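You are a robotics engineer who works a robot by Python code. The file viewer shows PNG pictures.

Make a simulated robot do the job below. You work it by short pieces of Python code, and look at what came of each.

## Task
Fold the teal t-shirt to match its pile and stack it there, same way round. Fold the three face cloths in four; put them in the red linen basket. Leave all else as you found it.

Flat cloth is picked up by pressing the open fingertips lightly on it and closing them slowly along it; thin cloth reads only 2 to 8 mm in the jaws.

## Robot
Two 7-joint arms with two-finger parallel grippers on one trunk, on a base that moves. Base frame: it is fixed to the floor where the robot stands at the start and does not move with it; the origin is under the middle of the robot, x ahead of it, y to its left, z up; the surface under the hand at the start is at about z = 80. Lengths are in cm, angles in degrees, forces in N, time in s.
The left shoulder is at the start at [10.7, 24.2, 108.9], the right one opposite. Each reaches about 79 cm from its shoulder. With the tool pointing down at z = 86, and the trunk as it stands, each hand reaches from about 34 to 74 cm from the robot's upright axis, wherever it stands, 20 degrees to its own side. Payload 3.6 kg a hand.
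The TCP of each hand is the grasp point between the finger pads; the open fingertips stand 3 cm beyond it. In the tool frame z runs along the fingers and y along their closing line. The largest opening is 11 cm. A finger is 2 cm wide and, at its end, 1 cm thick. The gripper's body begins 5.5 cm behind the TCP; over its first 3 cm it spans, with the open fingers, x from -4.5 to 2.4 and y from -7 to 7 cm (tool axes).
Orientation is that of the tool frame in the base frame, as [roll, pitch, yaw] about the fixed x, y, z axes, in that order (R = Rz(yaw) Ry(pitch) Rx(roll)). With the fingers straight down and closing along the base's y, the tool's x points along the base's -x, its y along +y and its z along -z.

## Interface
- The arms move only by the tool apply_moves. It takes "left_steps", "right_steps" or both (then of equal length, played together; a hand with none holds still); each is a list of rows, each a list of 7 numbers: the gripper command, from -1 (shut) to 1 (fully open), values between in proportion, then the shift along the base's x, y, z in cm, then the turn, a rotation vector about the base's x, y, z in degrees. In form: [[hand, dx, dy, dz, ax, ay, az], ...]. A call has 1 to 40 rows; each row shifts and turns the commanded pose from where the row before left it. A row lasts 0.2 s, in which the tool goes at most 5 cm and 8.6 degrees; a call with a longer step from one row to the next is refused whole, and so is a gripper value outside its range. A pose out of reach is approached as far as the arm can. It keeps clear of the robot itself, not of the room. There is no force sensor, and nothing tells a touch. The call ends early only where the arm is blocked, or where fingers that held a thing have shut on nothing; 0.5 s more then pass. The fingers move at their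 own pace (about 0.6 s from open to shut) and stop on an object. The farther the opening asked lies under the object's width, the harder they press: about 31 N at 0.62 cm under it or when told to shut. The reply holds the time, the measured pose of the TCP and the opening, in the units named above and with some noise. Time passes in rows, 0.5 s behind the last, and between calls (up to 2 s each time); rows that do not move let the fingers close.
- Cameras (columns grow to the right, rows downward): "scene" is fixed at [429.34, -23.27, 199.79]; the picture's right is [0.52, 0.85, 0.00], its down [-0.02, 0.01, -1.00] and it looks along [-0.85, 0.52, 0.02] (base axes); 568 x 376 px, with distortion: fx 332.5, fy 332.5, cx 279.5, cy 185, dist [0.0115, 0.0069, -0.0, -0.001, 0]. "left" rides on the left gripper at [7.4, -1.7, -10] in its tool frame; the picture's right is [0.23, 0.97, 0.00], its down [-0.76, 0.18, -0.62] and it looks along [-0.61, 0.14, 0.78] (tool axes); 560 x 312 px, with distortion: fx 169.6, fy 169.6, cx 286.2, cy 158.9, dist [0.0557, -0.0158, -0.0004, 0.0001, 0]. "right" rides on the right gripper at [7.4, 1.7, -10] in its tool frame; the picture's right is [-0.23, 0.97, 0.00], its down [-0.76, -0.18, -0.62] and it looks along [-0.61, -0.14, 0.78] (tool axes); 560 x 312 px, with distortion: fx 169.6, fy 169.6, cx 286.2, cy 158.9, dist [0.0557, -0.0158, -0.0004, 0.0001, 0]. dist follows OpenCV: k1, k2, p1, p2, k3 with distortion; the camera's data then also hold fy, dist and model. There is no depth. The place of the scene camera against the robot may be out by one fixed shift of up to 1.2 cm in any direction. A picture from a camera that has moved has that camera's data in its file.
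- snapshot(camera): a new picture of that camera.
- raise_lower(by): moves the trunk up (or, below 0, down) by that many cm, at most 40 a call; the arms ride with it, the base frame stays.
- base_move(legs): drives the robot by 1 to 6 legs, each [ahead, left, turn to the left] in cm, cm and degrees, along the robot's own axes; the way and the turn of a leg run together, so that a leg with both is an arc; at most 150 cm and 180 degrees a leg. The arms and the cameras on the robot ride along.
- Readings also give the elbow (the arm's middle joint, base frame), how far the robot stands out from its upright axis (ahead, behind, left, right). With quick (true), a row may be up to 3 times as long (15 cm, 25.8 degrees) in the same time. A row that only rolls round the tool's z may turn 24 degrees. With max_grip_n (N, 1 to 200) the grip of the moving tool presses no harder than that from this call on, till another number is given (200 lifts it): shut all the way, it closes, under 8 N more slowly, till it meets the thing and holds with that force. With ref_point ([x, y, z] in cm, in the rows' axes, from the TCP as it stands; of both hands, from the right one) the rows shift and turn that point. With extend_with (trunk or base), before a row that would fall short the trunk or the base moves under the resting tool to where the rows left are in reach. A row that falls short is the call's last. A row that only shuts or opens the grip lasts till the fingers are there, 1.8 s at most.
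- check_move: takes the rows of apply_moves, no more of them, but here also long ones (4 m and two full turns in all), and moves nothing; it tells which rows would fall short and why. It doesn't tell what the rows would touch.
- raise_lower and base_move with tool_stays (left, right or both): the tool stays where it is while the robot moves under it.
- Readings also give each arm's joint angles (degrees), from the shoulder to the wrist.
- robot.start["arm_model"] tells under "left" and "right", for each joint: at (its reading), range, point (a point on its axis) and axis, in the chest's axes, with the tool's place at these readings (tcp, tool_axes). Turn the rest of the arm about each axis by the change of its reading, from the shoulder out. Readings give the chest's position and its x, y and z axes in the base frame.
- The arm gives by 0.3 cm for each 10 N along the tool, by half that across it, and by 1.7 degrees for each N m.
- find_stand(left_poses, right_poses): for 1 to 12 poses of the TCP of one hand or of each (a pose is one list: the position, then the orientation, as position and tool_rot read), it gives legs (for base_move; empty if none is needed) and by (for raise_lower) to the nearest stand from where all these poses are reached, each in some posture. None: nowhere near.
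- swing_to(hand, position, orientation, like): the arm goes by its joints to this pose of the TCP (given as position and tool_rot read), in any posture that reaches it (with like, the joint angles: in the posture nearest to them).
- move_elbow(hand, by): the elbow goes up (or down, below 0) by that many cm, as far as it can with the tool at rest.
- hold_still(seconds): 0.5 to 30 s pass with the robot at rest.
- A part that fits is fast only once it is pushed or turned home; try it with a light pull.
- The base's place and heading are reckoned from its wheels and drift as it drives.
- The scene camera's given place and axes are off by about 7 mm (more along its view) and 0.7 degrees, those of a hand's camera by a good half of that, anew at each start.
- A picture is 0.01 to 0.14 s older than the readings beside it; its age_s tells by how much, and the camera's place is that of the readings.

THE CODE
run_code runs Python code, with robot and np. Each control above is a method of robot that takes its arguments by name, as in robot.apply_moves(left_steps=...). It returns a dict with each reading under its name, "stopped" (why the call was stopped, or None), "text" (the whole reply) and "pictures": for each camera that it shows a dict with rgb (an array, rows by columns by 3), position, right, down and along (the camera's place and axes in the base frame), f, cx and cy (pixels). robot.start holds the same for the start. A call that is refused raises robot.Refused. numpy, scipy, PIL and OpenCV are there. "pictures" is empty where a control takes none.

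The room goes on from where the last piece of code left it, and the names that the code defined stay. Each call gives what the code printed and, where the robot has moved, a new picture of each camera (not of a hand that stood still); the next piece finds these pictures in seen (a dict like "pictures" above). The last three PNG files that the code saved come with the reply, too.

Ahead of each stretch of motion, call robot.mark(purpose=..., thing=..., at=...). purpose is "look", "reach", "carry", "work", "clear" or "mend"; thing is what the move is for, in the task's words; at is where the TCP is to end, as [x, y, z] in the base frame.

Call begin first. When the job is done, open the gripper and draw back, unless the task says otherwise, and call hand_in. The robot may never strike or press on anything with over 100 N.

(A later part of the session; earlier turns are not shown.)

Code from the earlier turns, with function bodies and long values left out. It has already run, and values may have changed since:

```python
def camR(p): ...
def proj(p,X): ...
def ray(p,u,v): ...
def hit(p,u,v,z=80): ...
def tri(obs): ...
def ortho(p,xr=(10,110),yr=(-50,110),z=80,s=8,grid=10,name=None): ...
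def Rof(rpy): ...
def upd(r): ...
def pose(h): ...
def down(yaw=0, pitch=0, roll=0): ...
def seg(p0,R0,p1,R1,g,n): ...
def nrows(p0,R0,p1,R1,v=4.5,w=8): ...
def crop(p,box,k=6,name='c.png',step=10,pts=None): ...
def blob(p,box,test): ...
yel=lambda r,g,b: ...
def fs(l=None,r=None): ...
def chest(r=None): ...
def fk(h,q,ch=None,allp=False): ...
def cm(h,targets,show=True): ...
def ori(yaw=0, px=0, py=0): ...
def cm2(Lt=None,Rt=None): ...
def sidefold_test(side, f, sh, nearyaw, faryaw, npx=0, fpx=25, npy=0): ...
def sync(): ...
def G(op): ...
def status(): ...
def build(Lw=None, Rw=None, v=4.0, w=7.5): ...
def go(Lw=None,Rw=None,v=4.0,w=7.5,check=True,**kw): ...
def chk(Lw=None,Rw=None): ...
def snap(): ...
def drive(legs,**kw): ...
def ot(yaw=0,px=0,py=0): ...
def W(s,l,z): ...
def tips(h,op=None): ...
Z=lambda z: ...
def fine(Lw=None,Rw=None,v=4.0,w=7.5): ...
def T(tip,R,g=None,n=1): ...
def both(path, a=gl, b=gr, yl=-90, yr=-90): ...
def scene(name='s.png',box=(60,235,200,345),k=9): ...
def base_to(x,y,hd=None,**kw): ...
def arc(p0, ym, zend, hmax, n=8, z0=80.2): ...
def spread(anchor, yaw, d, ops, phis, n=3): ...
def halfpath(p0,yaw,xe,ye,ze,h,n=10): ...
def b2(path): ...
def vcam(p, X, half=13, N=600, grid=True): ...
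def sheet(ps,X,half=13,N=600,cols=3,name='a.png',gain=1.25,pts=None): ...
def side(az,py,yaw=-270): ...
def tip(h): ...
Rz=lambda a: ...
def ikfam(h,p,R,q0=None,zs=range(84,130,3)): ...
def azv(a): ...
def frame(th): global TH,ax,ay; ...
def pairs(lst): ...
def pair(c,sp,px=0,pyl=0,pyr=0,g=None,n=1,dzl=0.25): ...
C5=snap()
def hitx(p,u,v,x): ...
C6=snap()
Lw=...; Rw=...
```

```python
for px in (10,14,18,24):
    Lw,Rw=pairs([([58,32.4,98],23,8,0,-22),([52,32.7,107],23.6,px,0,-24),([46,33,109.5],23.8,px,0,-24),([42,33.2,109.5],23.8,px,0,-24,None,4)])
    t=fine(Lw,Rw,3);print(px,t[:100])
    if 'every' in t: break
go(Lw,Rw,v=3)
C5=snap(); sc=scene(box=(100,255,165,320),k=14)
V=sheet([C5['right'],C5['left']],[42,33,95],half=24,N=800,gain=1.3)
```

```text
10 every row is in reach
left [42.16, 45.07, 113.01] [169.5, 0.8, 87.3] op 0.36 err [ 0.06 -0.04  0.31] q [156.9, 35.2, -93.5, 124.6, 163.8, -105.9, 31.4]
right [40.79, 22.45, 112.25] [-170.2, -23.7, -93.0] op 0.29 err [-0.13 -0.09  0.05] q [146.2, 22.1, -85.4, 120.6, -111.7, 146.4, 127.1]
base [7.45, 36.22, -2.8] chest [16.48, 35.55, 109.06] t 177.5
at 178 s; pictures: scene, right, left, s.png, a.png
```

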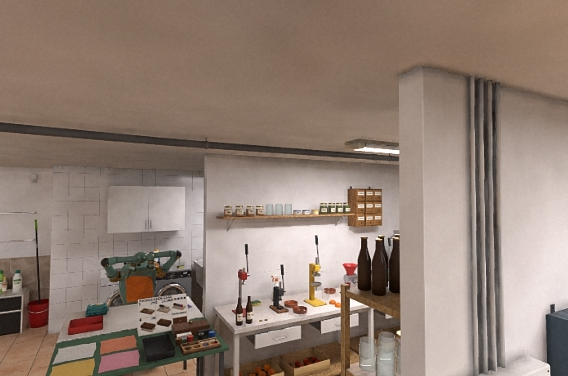

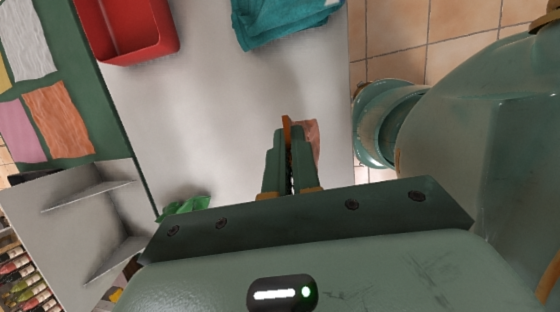

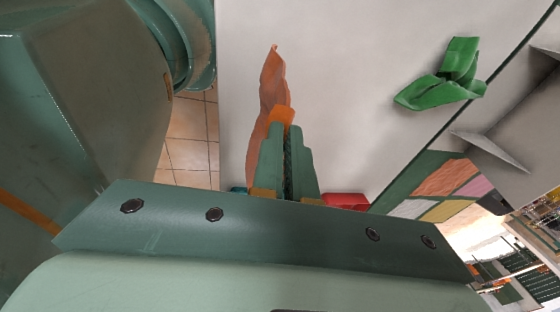

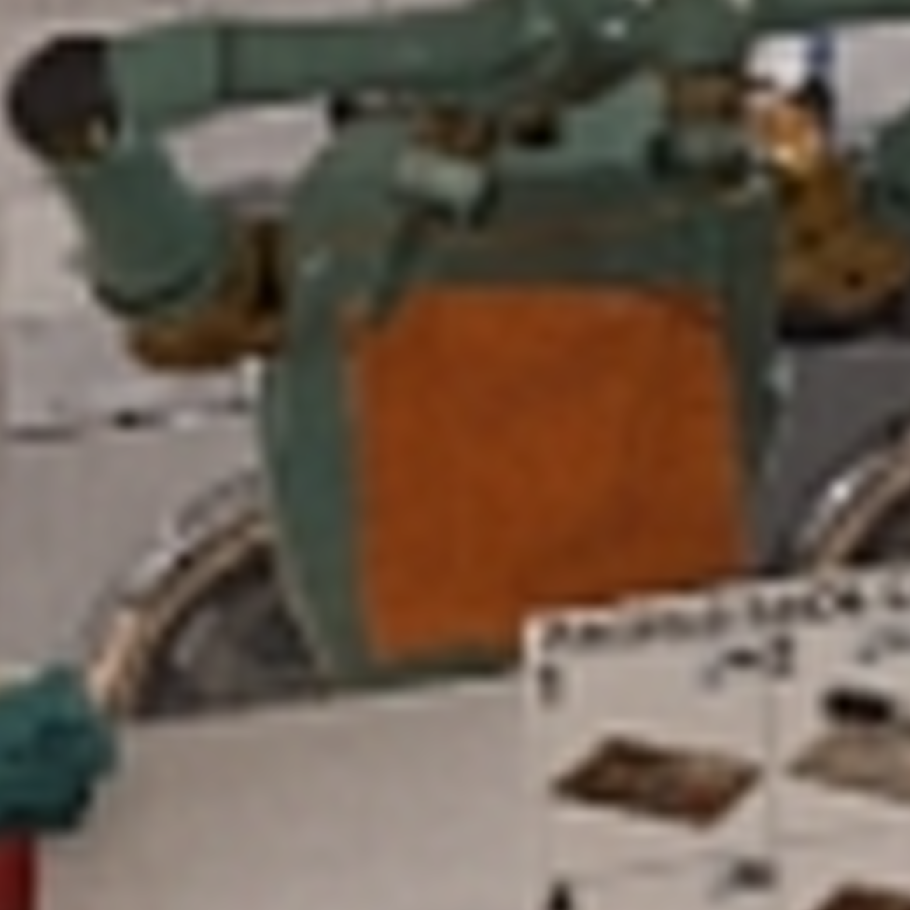

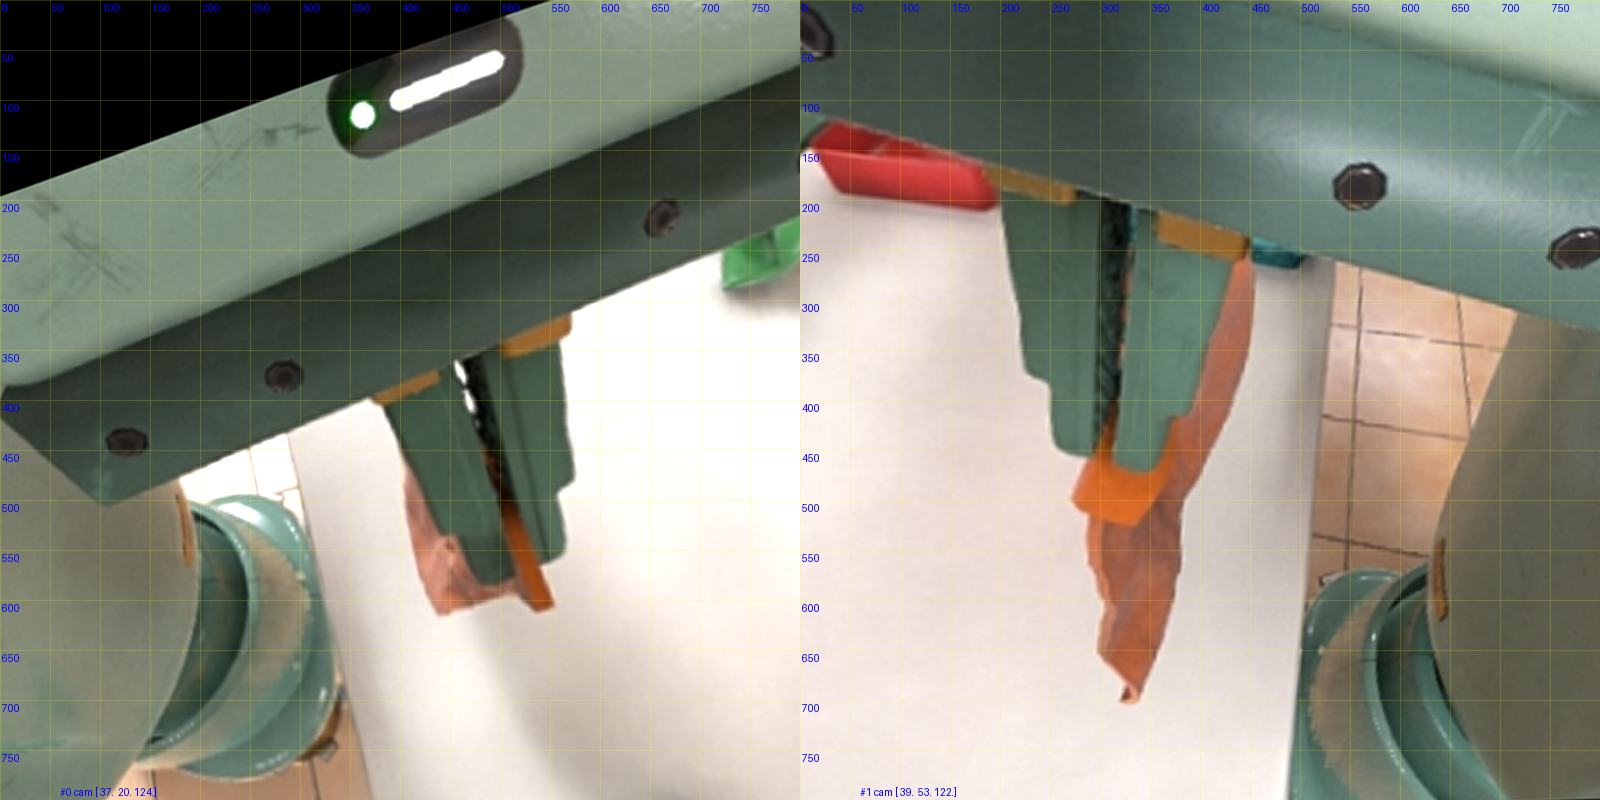

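```python
d=-0.8
Lw,Rw=pairs([([55,32.5,109.3],23.8,10,0,-24,None,1,-0.2),([66,32,108.5],23.8,12,0,-24,None,1,d),([70,31.8,107.5],23.8,14,0,-24,None,4,d),([69,31.8,105.3],23.8,16,0,-24,None,2,d),([66,32,103.4],23.8,16,0,-24,None,1,d),([62,32.2,100],23.8,14,0,-24,None,1,d),([56,32.5,94.3],23.8,10,0,-22,None,1,d),([52,32.7,90.6],23.8,8,0,-20,None,1,d)])
print(fine(Lw,Rw,2.6))
robot.mark(purpose='work',thing='orange face cloth: lay it for the first fold',at=list(map(float,Lw[-1][0])))
go(Lw,Rw,v=2.6)
C6=snap()
ortho(C6['left'],xr=(40,80),yr=(10,55),z=80.3,s=20,grid=5,name='l.png');ortho(C6['right'],xr=(40,80),yr=(10,55),z=80.3,s=20,grid=5,name='r.png')
```

```text
every row is in reach
left [52.12, 44.46, 92.87] [172.0, 0.1, 87.0] op 0.36 err [-0.09 -0.15  0.1 ] q [119.4, 33.8, -99.7, 123.7, 121.7, -98.3, 29.1]
right [50.94, 21.72, 93.41] [-171.8, -20.1, -92.9] op 0.29 err [-0.07 -0.13  0.02] q [120.1, 23.8, -101.2, 118.7, -129.9, 123.6, 138.3]
base [7.45, 36.22, -2.8] chest [16.56, 35.54, 108.98] t 185.7
at 186 s; pictures: scene, right, left, l.png, r.png
```

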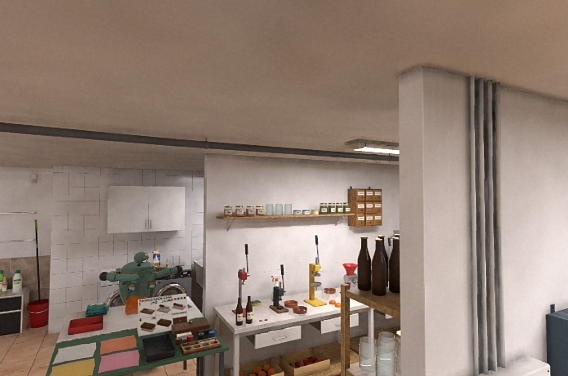

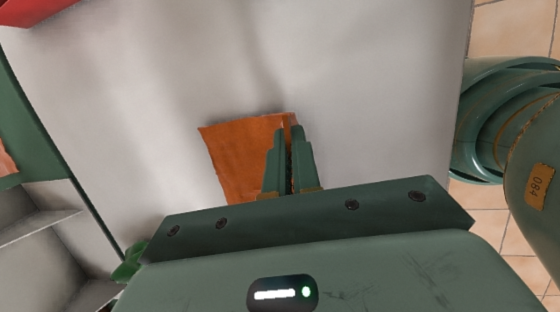

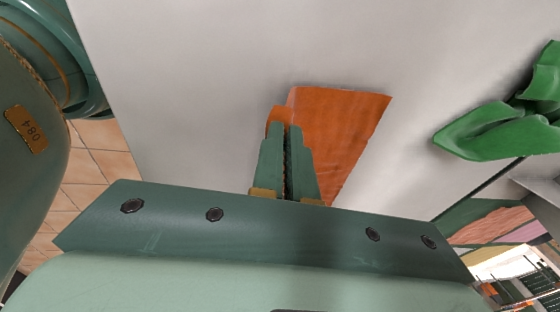

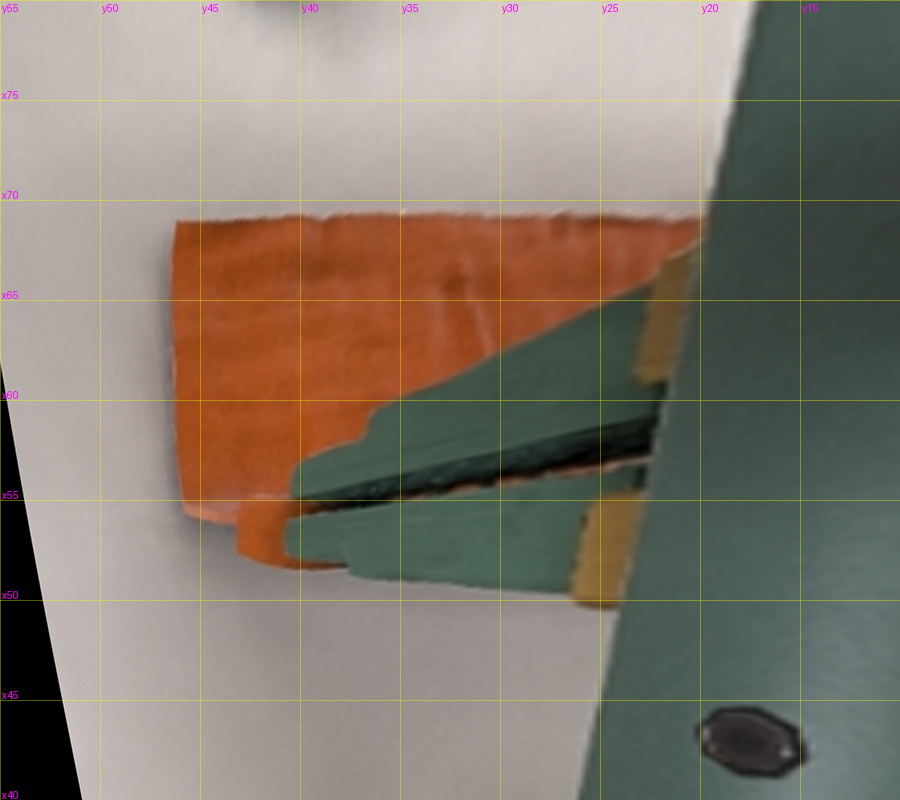

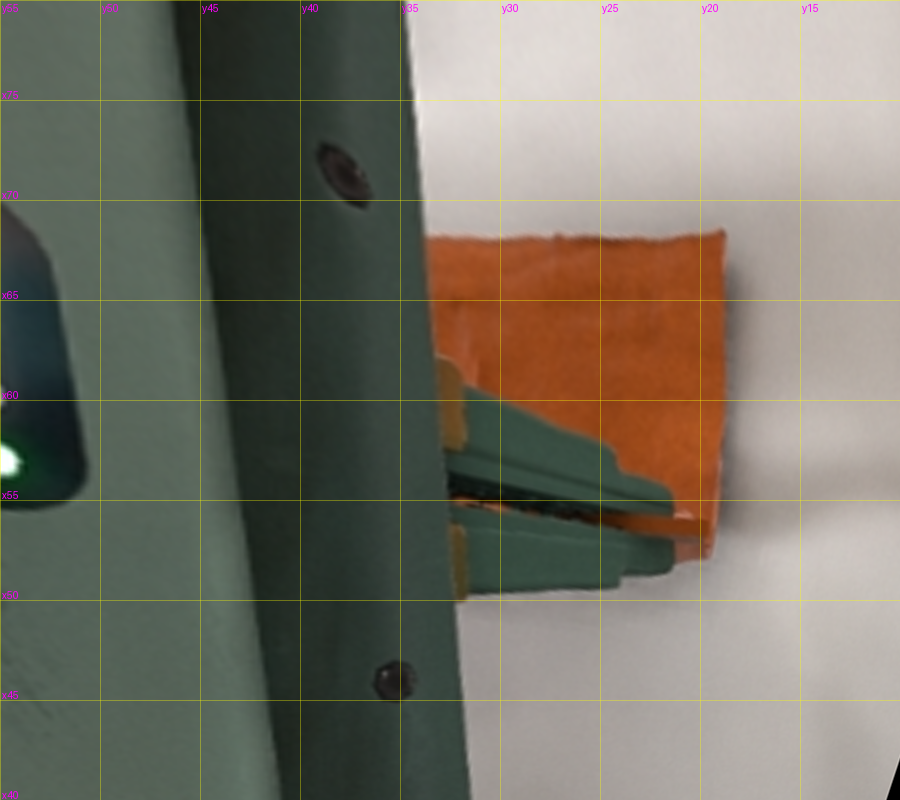

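```python
frame(-0.5)
for pxe in(-22,-16,-10):
    Lw=[T([55.3,44.4,89.6],ot(-90,2),None,2),T([59.5,44.4,88],ot(-90,pxe*.4),None,2),T([63,44.4,85],ot(-90,pxe*.8),None,2),T([65.2,44.3,81.7],ot(-90,pxe),None,3)]
    Rw=[T([55,20.7,90],ot(-270,2,-20),None,2),T([59.5,20.7,88.2],ot(-270,pxe*.4,-20),None,2),T([63.2,20.7,85],ot(-270,pxe*.8,-20),None,2),T([65.6,20.6,81.6],ot(-270,pxe,-20),None,3)]
    t=fine(Lw,Rw);print(pxe,t[:100])
    if 'every' in t: break
robot.mark(purpose='work',thing='orange face cloth: first fold',at=list(map(float,Lw[-1][0])))
go(Lw,Rw,v=2.6)
C7=snap()
ortho(C7['left'],xr=(48,75),yr=(28,52),z=80.7,s=30,grid=2,name='l.png');ortho(C7['right'],xr=(48,75),yr=(12,36),z=80.7,s=30,grid=2,name='r.png')
```

```text
-22 every row is in reach
left [66.31, 44.17, 84.53] [-158.0, 0.3, 89.4] op 0.36 err [-0.01 -0.12  0.05] q [102.3, 12.0, -100.4, 53.1, 150.2, -118.5, -7.4]
right [66.68, 21.38, 84.26] [157.8, -19.9, -90.5] op 0.29 err [-0.05 -0.16  0.05] q [104.6, -5.5, -120.5, 31.7, -115.2, 130.8, 77.5]
base [7.45, 36.22, -2.8] chest [16.56, 35.55, 108.98] t 188.8
at 189 s; pictures: scene, right, left, l.png, r.png
```

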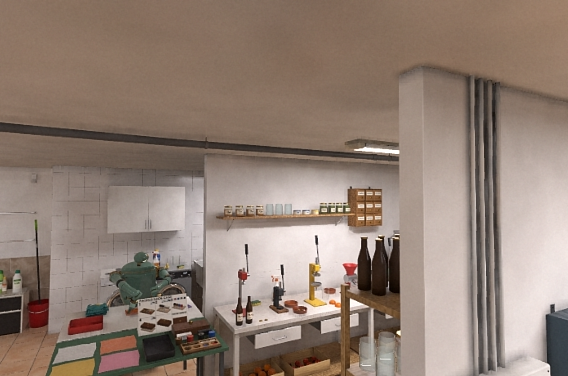

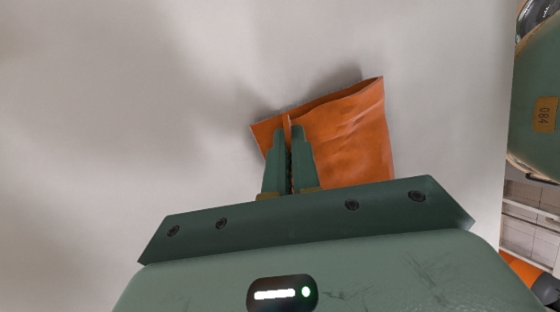

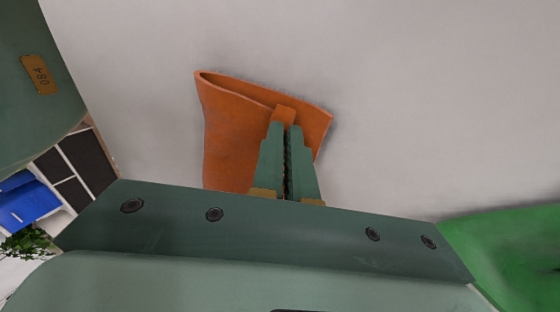

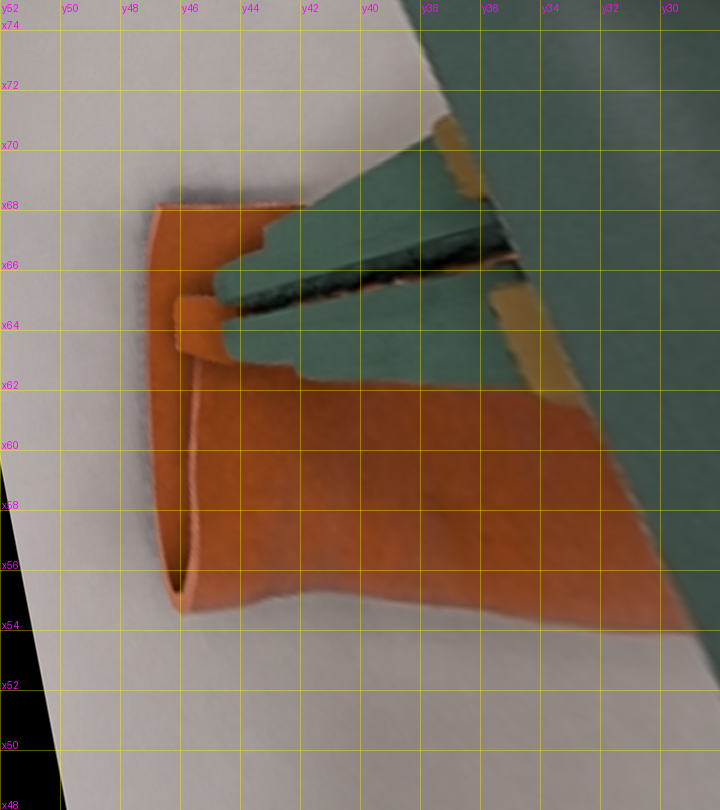

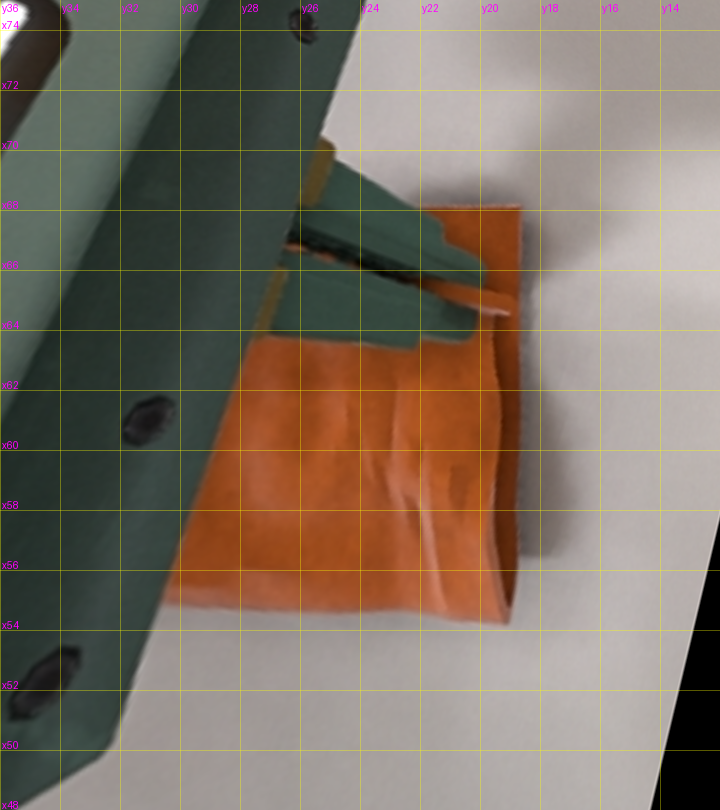

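```python
robot.mark(purpose='clear',thing='orange face cloth',at=[62,46,95])
Lw=[T([66.8,44.5,81.7],ot(-90,-10),G(3.6),4),T([68.6,44.5,82.0],ot(-90,-5),None,3),T([68.6,44.5,86],ot(-90,0),None,2),T([62,46,93],ot(-75,0),G(4))]
Rw=[T([67.2,20.5,81.6],ot(-270,-10,-18),G(3.6),4),T([68.6,20.5,81.9],ot(-270,-5,-15),None,3),T([68.6,20.5,86],ot(-270,0,-10),None,2),T([62,19,93],ot(-255,0,0),G(4))]
go(Lw,Rw,v=3)
C7=snap()
ortho(C7['left'],xr=(48,75),yr=(12,52),z=80.7,s=25,grid=2,name='l.png');ortho(C7['right'],xr=(48,75),yr=(12,52),z=80.7,s=25,grid=2,name='r.png')
```

```text
left [62.02, 45.91, 96.01] [179.7, -0.1, 104.3] op 3.85 err [ 0.02 -0.09  0.01] q [122.2, 29.3, -102.5, 95.0, 137.0, -103.0, 22.6]
right [61.89, 18.79, 96.01] [-179.8, 0.3, -75.6] op 3.89 err [-0.11 -0.21  0.01] q [118.2, 31.9, -97.5, 92.9, -112.8, 108.0, 98.4]
base [7.45, 36.22, -2.8] chest [16.59, 35.53, 108.98] t 191.8
at 192 s; pictures: scene, right, left, l.png, r.png
```

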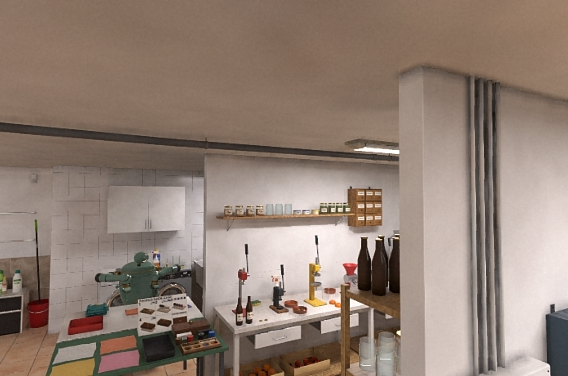

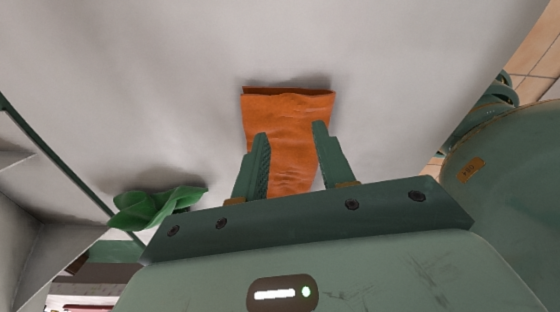

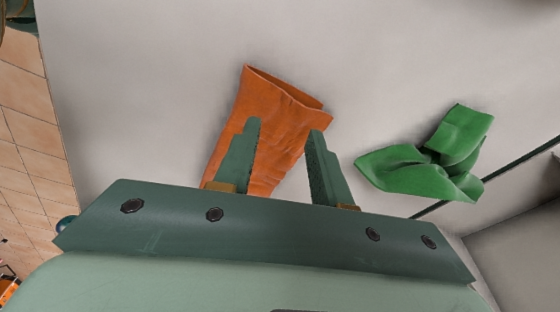

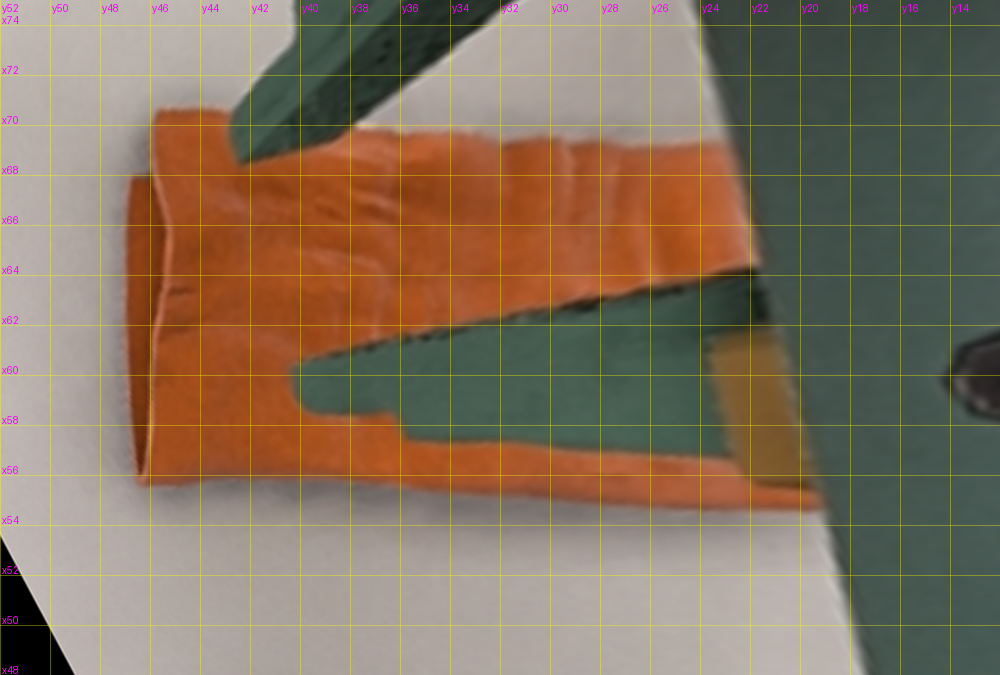

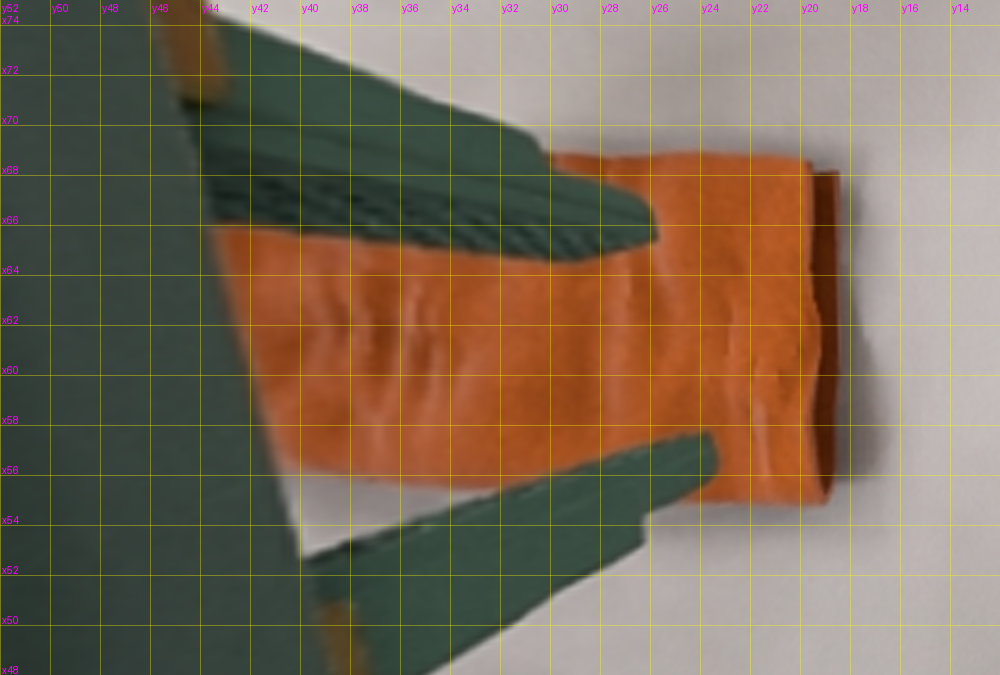

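```python
robot.mark(purpose='work',thing='orange face cloth: even the top layer',at=[68.6,42.3,83.3])
Lw=[T([70.3,42.3,85],ot(-3),G(4.6)),T([70.3,42.3,80.3],ot(-3),None,4),T([68.5,42.3,80.35],ot(-3),None,5),T([68.3,42.5,83],ot(-3),None,2),T([62.2,45.3,86],ot(0,0,0),None,2)]
Rw=[T([63,17,94],ot(-225),G(4.6)),T([64,17,94],ot(-210),None),T([65,17,94],ot(-195),None),T([65.5,17,94],ot(-188),None),T([66,17,94],ot(-180),None)]
go(Lw,Rw,v=4,w=8.4)
C8=snap()
ortho(C8['left'],xr=(50,75),yr=(26,54),z=80.6,s=30,grid=2,name='l.png');ortho(C8['right'],xr=(48,75),yr=(12,52),z=80.6,s=25,grid=2,name='r.png')
```

```text
left [62.18, 45.21, 88.99] [179.9, 0.4, 179.4] op 4.46 err [-0.02 -0.09 -0.01] q [125.5, 24.0, -120.5, 95.3, 131.2, -80.4, 87.6]
right [65.94, 16.81, 96.97] [180.0, 0.3, -0.8] op 4.5 err [-0.06 -0.19 -0.03] q [122.4, 28.2, -105.1, 80.4, -106.1, 105.0, 14.5]
base [7.45, 36.22, -2.8] chest [16.53, 35.56, 109.08] t 196.6
at 197 s; pictures: scene, right, left, l.png, r.png
```

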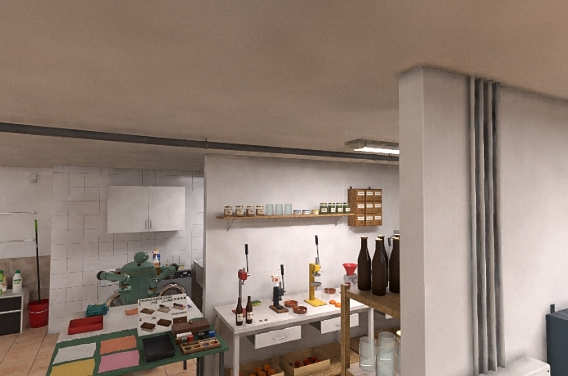

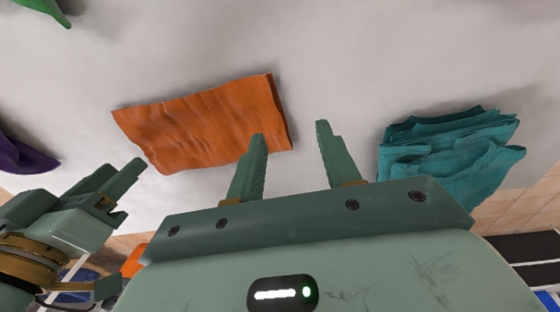

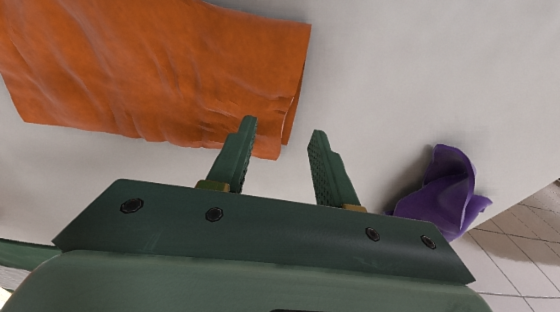

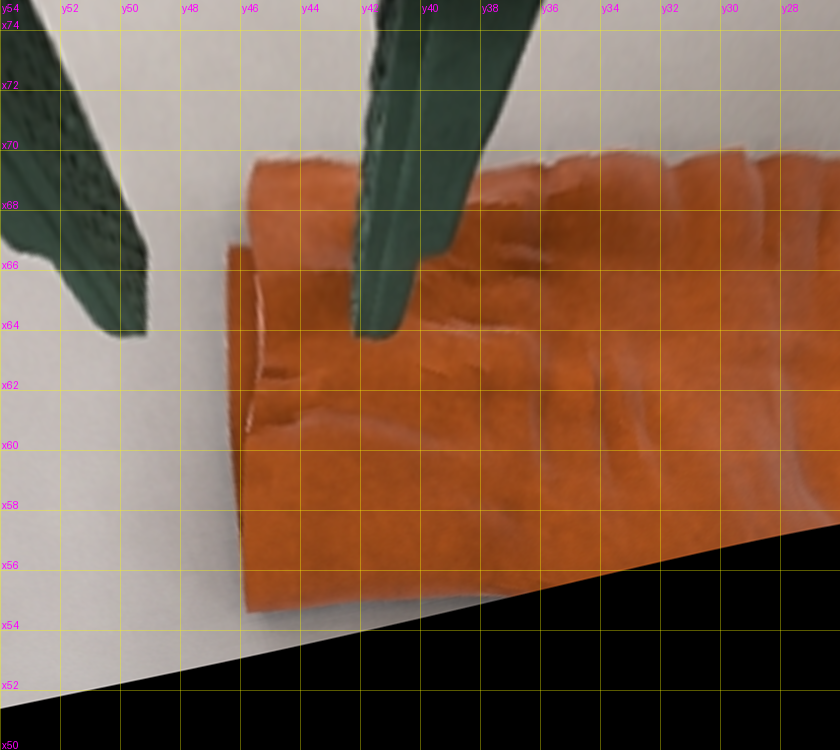

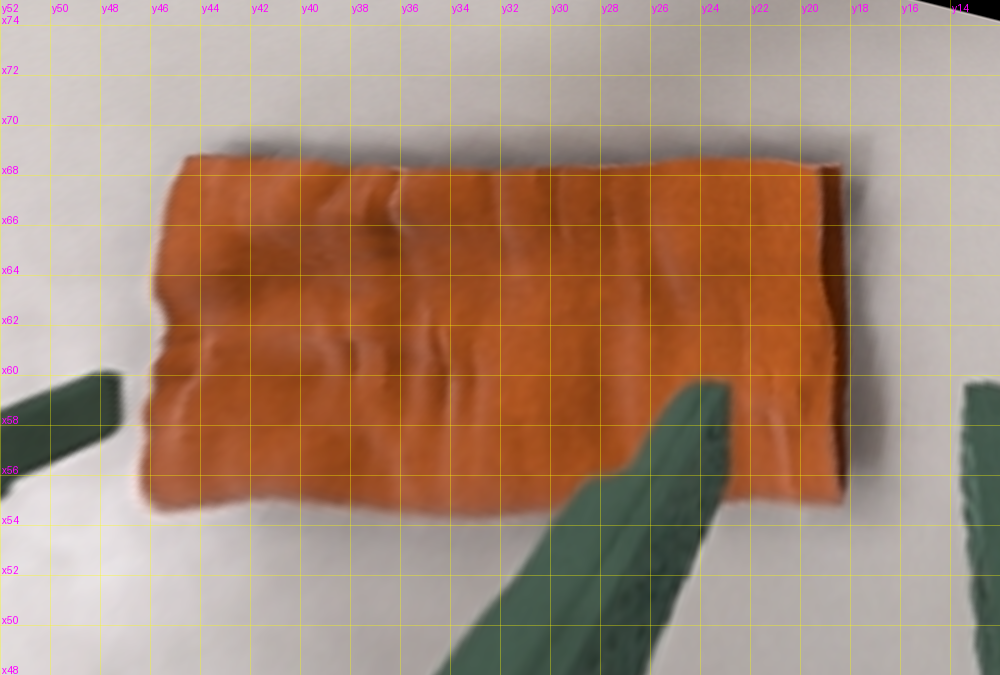

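```python
robot.mark(purpose='reach',thing='orange face cloth: left end',at=[61.3,45,83.3])
go([T([61.3,44.95,82],ot(0,0,-4),None,2),T([61.3,44.95,80.33],ot(0,0,-4),None,3)])
C8=snap(); crop(C8['left'],(200,60,380,190),k=6,name='l.png')
```

```text
left [61.3, 45.05, 83.48] [-176.0, 0.0, 179.4] op 4.46 err [-0.   -0.11  0.16] q [118.3, 26.2, -120.6, 97.0, 122.3, -71.9, 86.4]
right [65.91, 16.79, 96.99] [-179.9, 0.2, -0.9] op 4.5 err [-0.09 -0.21 -0.01] q [122.4, 28.2, -105.1, 80.5, -106.1, 104.9, 14.6]
base [7.45, 36.22, -2.8] chest [16.49, 35.55, 109.09] t 198.0
at 198 s; pictures: scene, left, l.png
```

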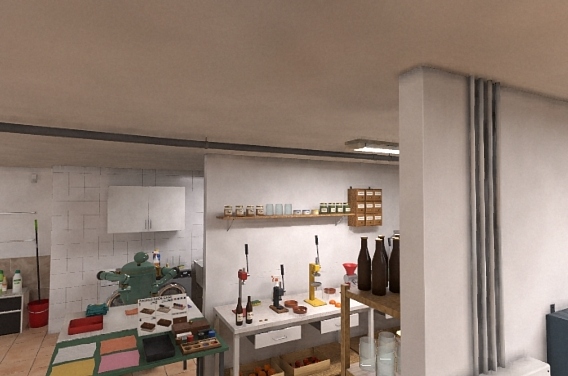

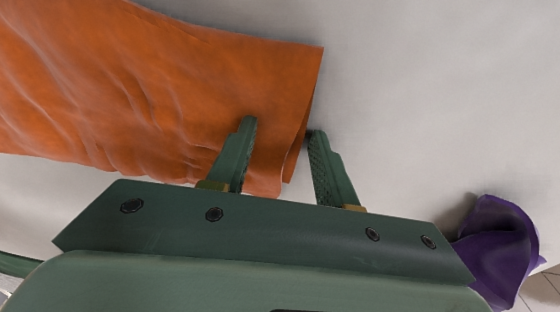

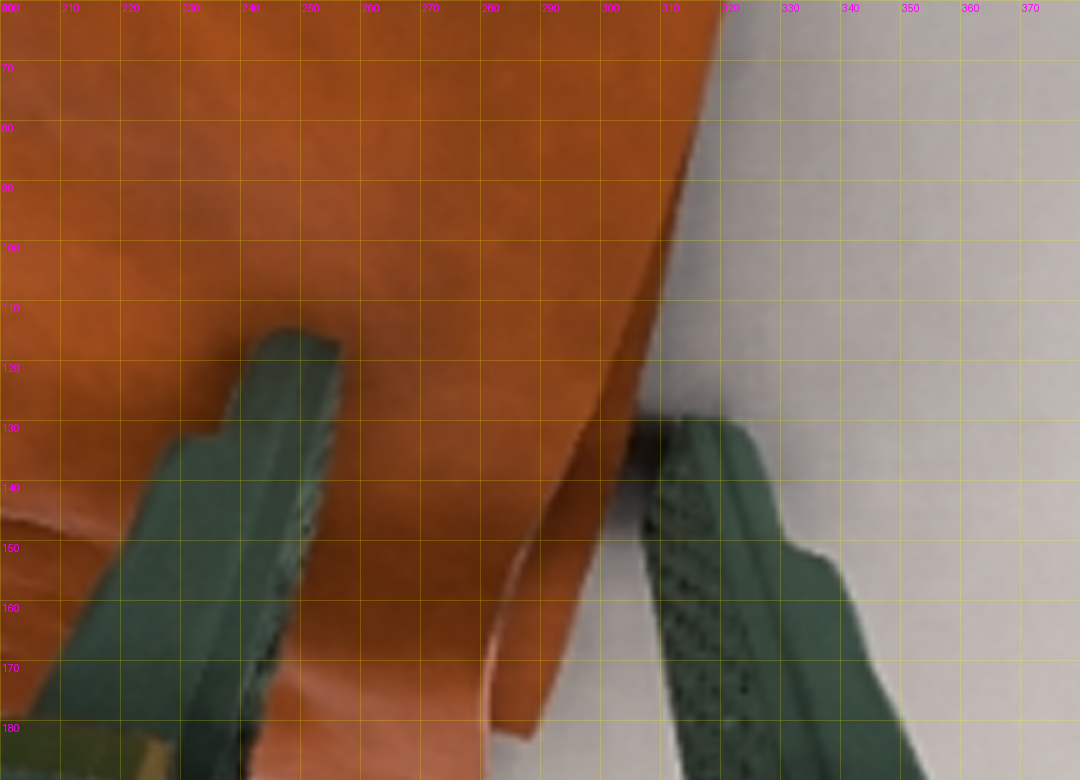

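```python
go([T([61.3,43.4,80.25],ot(0,0,-4),-1,11),T([61.3,43.4,80.25],ot(0,0,-4),-1,1)])
C8=snap(); crop(C8['left'],(200,60,380,190),k=6,name='l.png')
robot.mark(purpose='work',thing='orange face cloth: second fold',at=[61.3,22,84.5])
go([T([61.3,42.3,84],ot(0,0,-4),None,3)],[T([67,8,94],ot(-195),None)])
C9=snap(); V=sheet([C9['right'],C9['left']],[61,42,82],half=12,N=800)
```

```text
left [61.3, 43.65, 83.68] [-176.0, 0.3, 179.4] op 0.65 err [-0.    0.04  0.44] q [118.1, 24.0, -120.0, 95.9, 122.6, -72.0, 87.6]
right [65.88, 16.82, 97.02] [-179.9, 0.2, -0.9] op 4.5 err [-0.12 -0.18  0.02] q [122.4, 28.2, -105.1, 80.4, -106.1, 104.9, 14.6]
base [7.45, 36.22, -2.8] chest [16.44, 35.57, 109.1] t 200.5
left [61.33, 42.45, 87.02] [-176.1, 0.0, 179.4] op 0.54 err [ 0.03 -0.06  0.03] q [121.6, 22.7, -118.3, 95.5, 127.8, -75.7, 88.6]
right [66.92, 7.81, 97.02] [-179.8, 0.3, -15.7] op 4.5 err [-0.08 -0.19  0.02] q [123.2, 37.2, -107.5, 77.7, -107.5, 106.3, 17.1]
base [7.45, 36.22, -2.8] chest [16.54, 35.55, 109.1] t 202.0
at 202 s; pictures: scene, right, left, l.png, a.png
```

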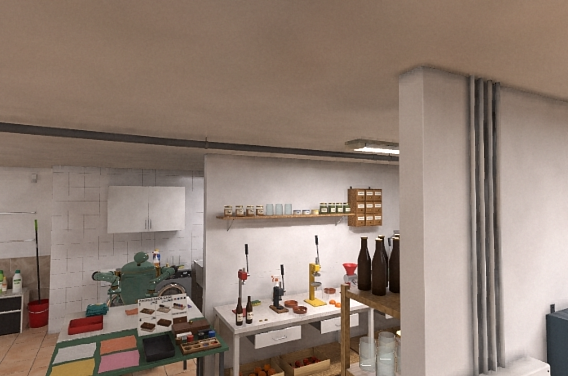

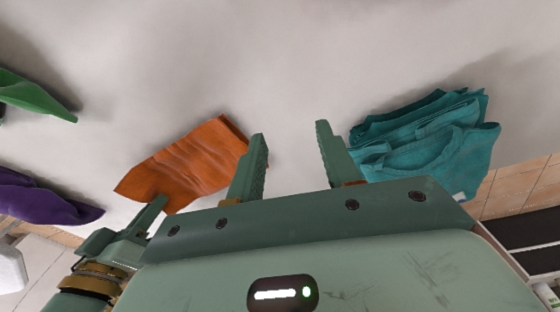

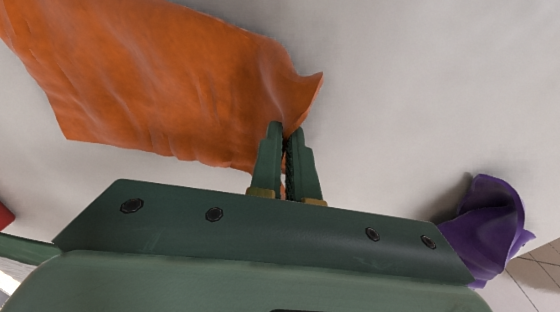

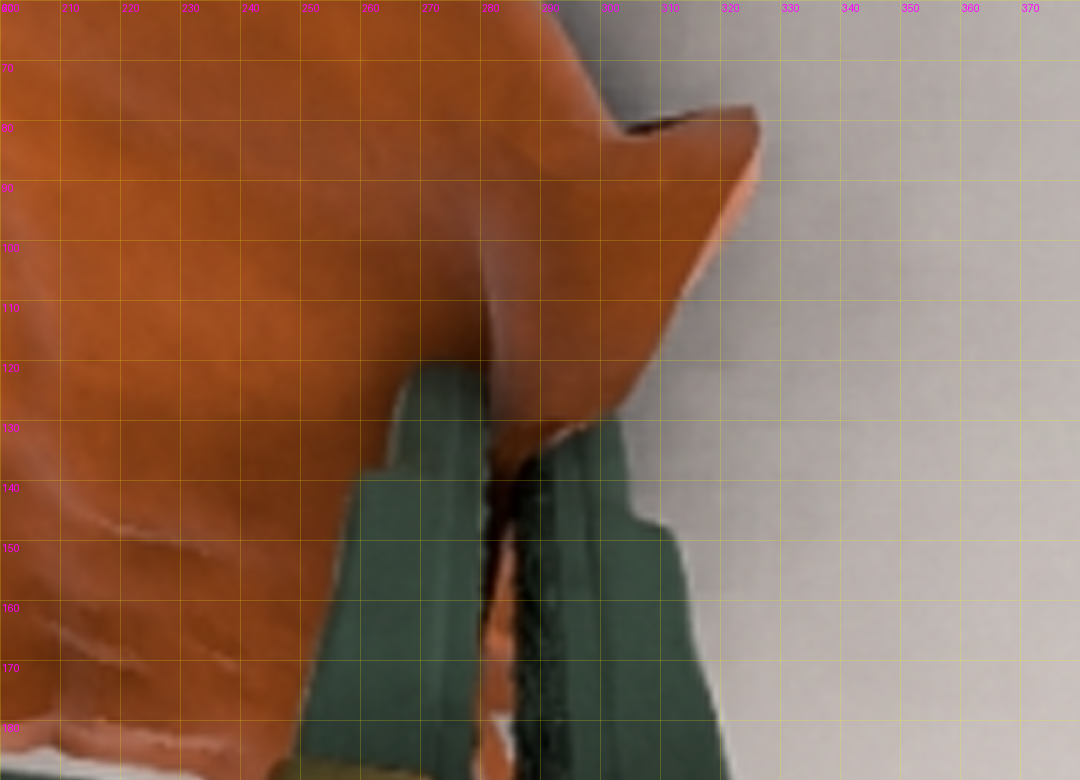

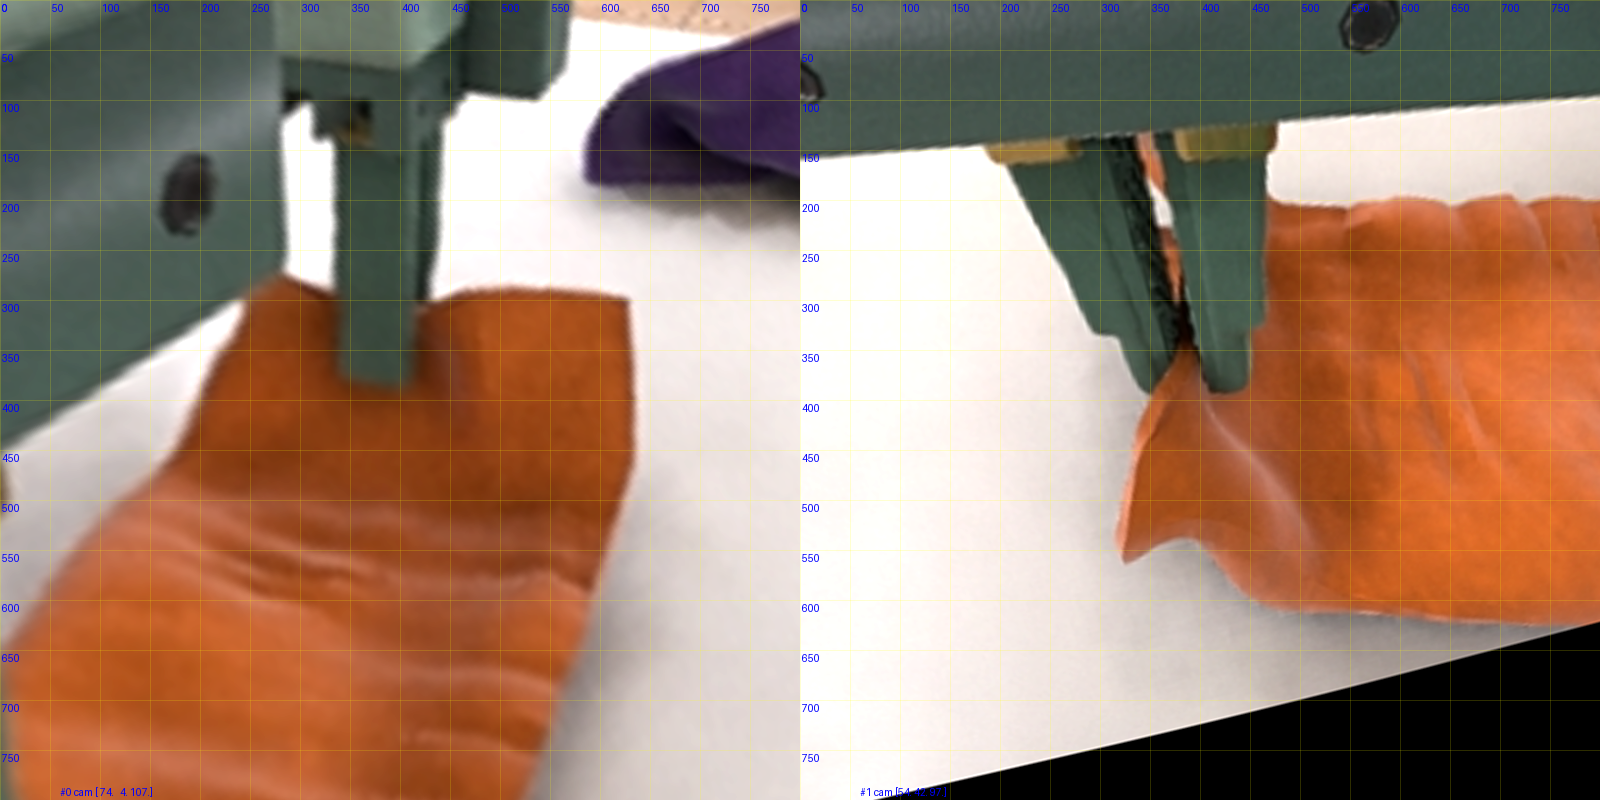

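```python
Lw=[T([61.3,39.5,87.8],ot(0,0,-2),None,2),T([61.3,35,90],ot(0,0,2),None,2),T([61.3,30,89.8],ot(0,0,8),None,2),T([61.3,25.5,87],ot(0,0,14),None,2),T([61.3,23.2,84],ot(0,0,18),None,2),T([61.3,22.5,82.3],ot(0,0,20),None,2)]
Rw=[T([67,8-1.3*(k+1),94],ot(-195-2*(k+1)),None) for k in range(6)]
go(Lw,Rw,v=3)
C9=snap(); ortho(C9['left'],xr=(50,75),yr=(12,40),z=81,s=30,grid=2,name='l.png')
```

```text
CHECK 0 12 left hand would fall short: row 10, 11, 12 (row 10: joint 2 at its end (1 is at the shoulder); short by 2.0 cm and 2.0 degrees; no clear posture reaches the last pose from here; it does with the base 10.0 cm ahead and 0.0 to the left; it does with the tool turned by [-30.0, 0.0, 0.0] degrees about the base axes; with extend_with the robot looks for a place from which the rows are in reach)
Traceback (most recent call last):
  File "code88", line 4, in <module>
    go(Lw,Rw,v=3)
    ~~^^^^^^^^^^^
  File "code11", line 37, in go
    raise RuntimeError('not in reach')
RuntimeError: not in reach
at 202 s; pictures: scene
```

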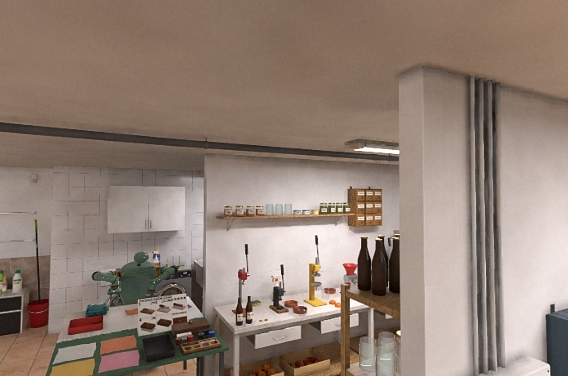

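```python
for pe in (10,5,0):
    Lw=[T([61.3,39.5,87.8],ot(0,0,-2),None,2),T([61.3,35,90],ot(0,0,0),None,2),T([61.3,30,89.8],ot(0,0,pe*.4),None,2),T([61.3,25.5,87],ot(0,0,pe*.7),None,2),T([61.3,23.2,84],ot(0,0,pe),None,2),T([61.3,22.5,82.1],ot(0,0,pe),None,2)]
    t=fine(Lw+[T([61.3,19.8,82.3],ot(0,0,0))],Rw+[Rw[-1]]);print(pe,t[:100])
    if 'every' in t: break
go(Lw,Rw,v=3)
C9=snap(); ortho(C9['left'],xr=(50,75),yr=(12,40),z=81,s=30,grid=2,name='l.png')
```

```text
10 every row is in reach
left [61.28, 21.91, 85.11] [170.0, -0.1, 179.7] op 0.5 err [-0.02 -0.07  0.06] q [102.5, -23.4, -100.2, 38.5, 128.7, -112.1, 101.0]
right [66.94, 0.02, 97.06] [179.8, 0.4, -27.4] op 4.5 err [-0.06 -0.18  0.06] q [124.3, 43.5, -109.9, 73.5, -109.0, 108.1, 17.3]
base [7.45, 36.22, -2.8] chest [16.54, 35.51, 109.02] t 204.8
at 205 s; pictures: scene, right, left, l.png
```

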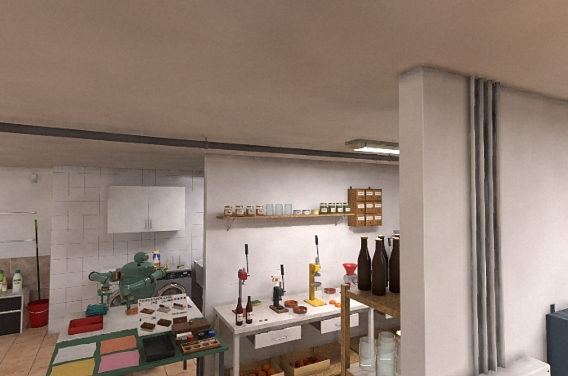

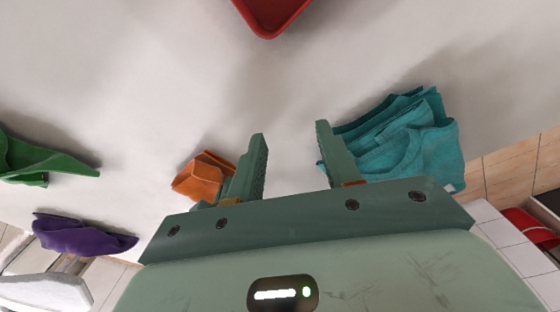

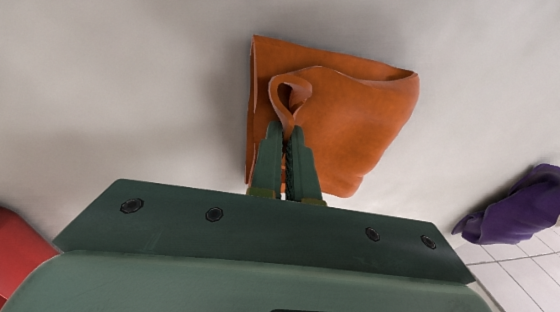

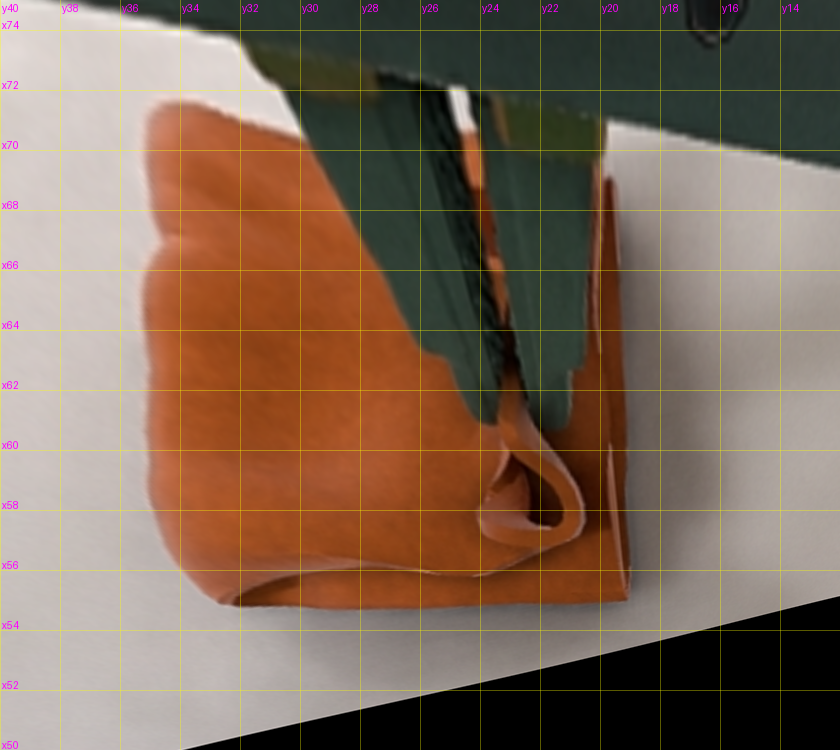

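```python
robot.mark(purpose='clear',thing='orange face cloth',at=[55,52,98])
Lw=[T([61.3,20.9,82.1],ot(0,0,3),G(3.6),4),T([61.3,19.2,82.4],ot(0,0,-3),None,3),T([61.3,19.5,87],ot(0,0,-3),None,2),T([57,45,95],ot(-30,0,0),G(4))]
go(Lw,v=4.5)
C9=snap(); ortho(C9['left'],xr=(50,75),yr=(12,40),z=81.3,s=30,grid=2,name='l.png');ortho(C9['right'],xr=(50,75),yr=(12,40),z=81.3,s=30,grid=2,name='r.png')
```

```text
left [56.97, 44.76, 97.98] [179.8, 0.2, 149.3] op 3.92 err [-0.03 -0.24 -0.02] q [116.8, 31.8, -89.8, 105.8, 139.7, -114.6, 84.4]
right [66.95, -0.04, 96.99] [179.8, 0.4, -27.4] op 4.5 err [-0.05 -0.24 -0.01] q [124.4, 43.5, -110.0, 73.5, -109.0, 108.1, 17.3]
base [7.45, 36.21, -2.8] chest [16.58, 35.44, 109.0] t 208.3
at 208 s; pictures: scene, left, l.png, r.png
```

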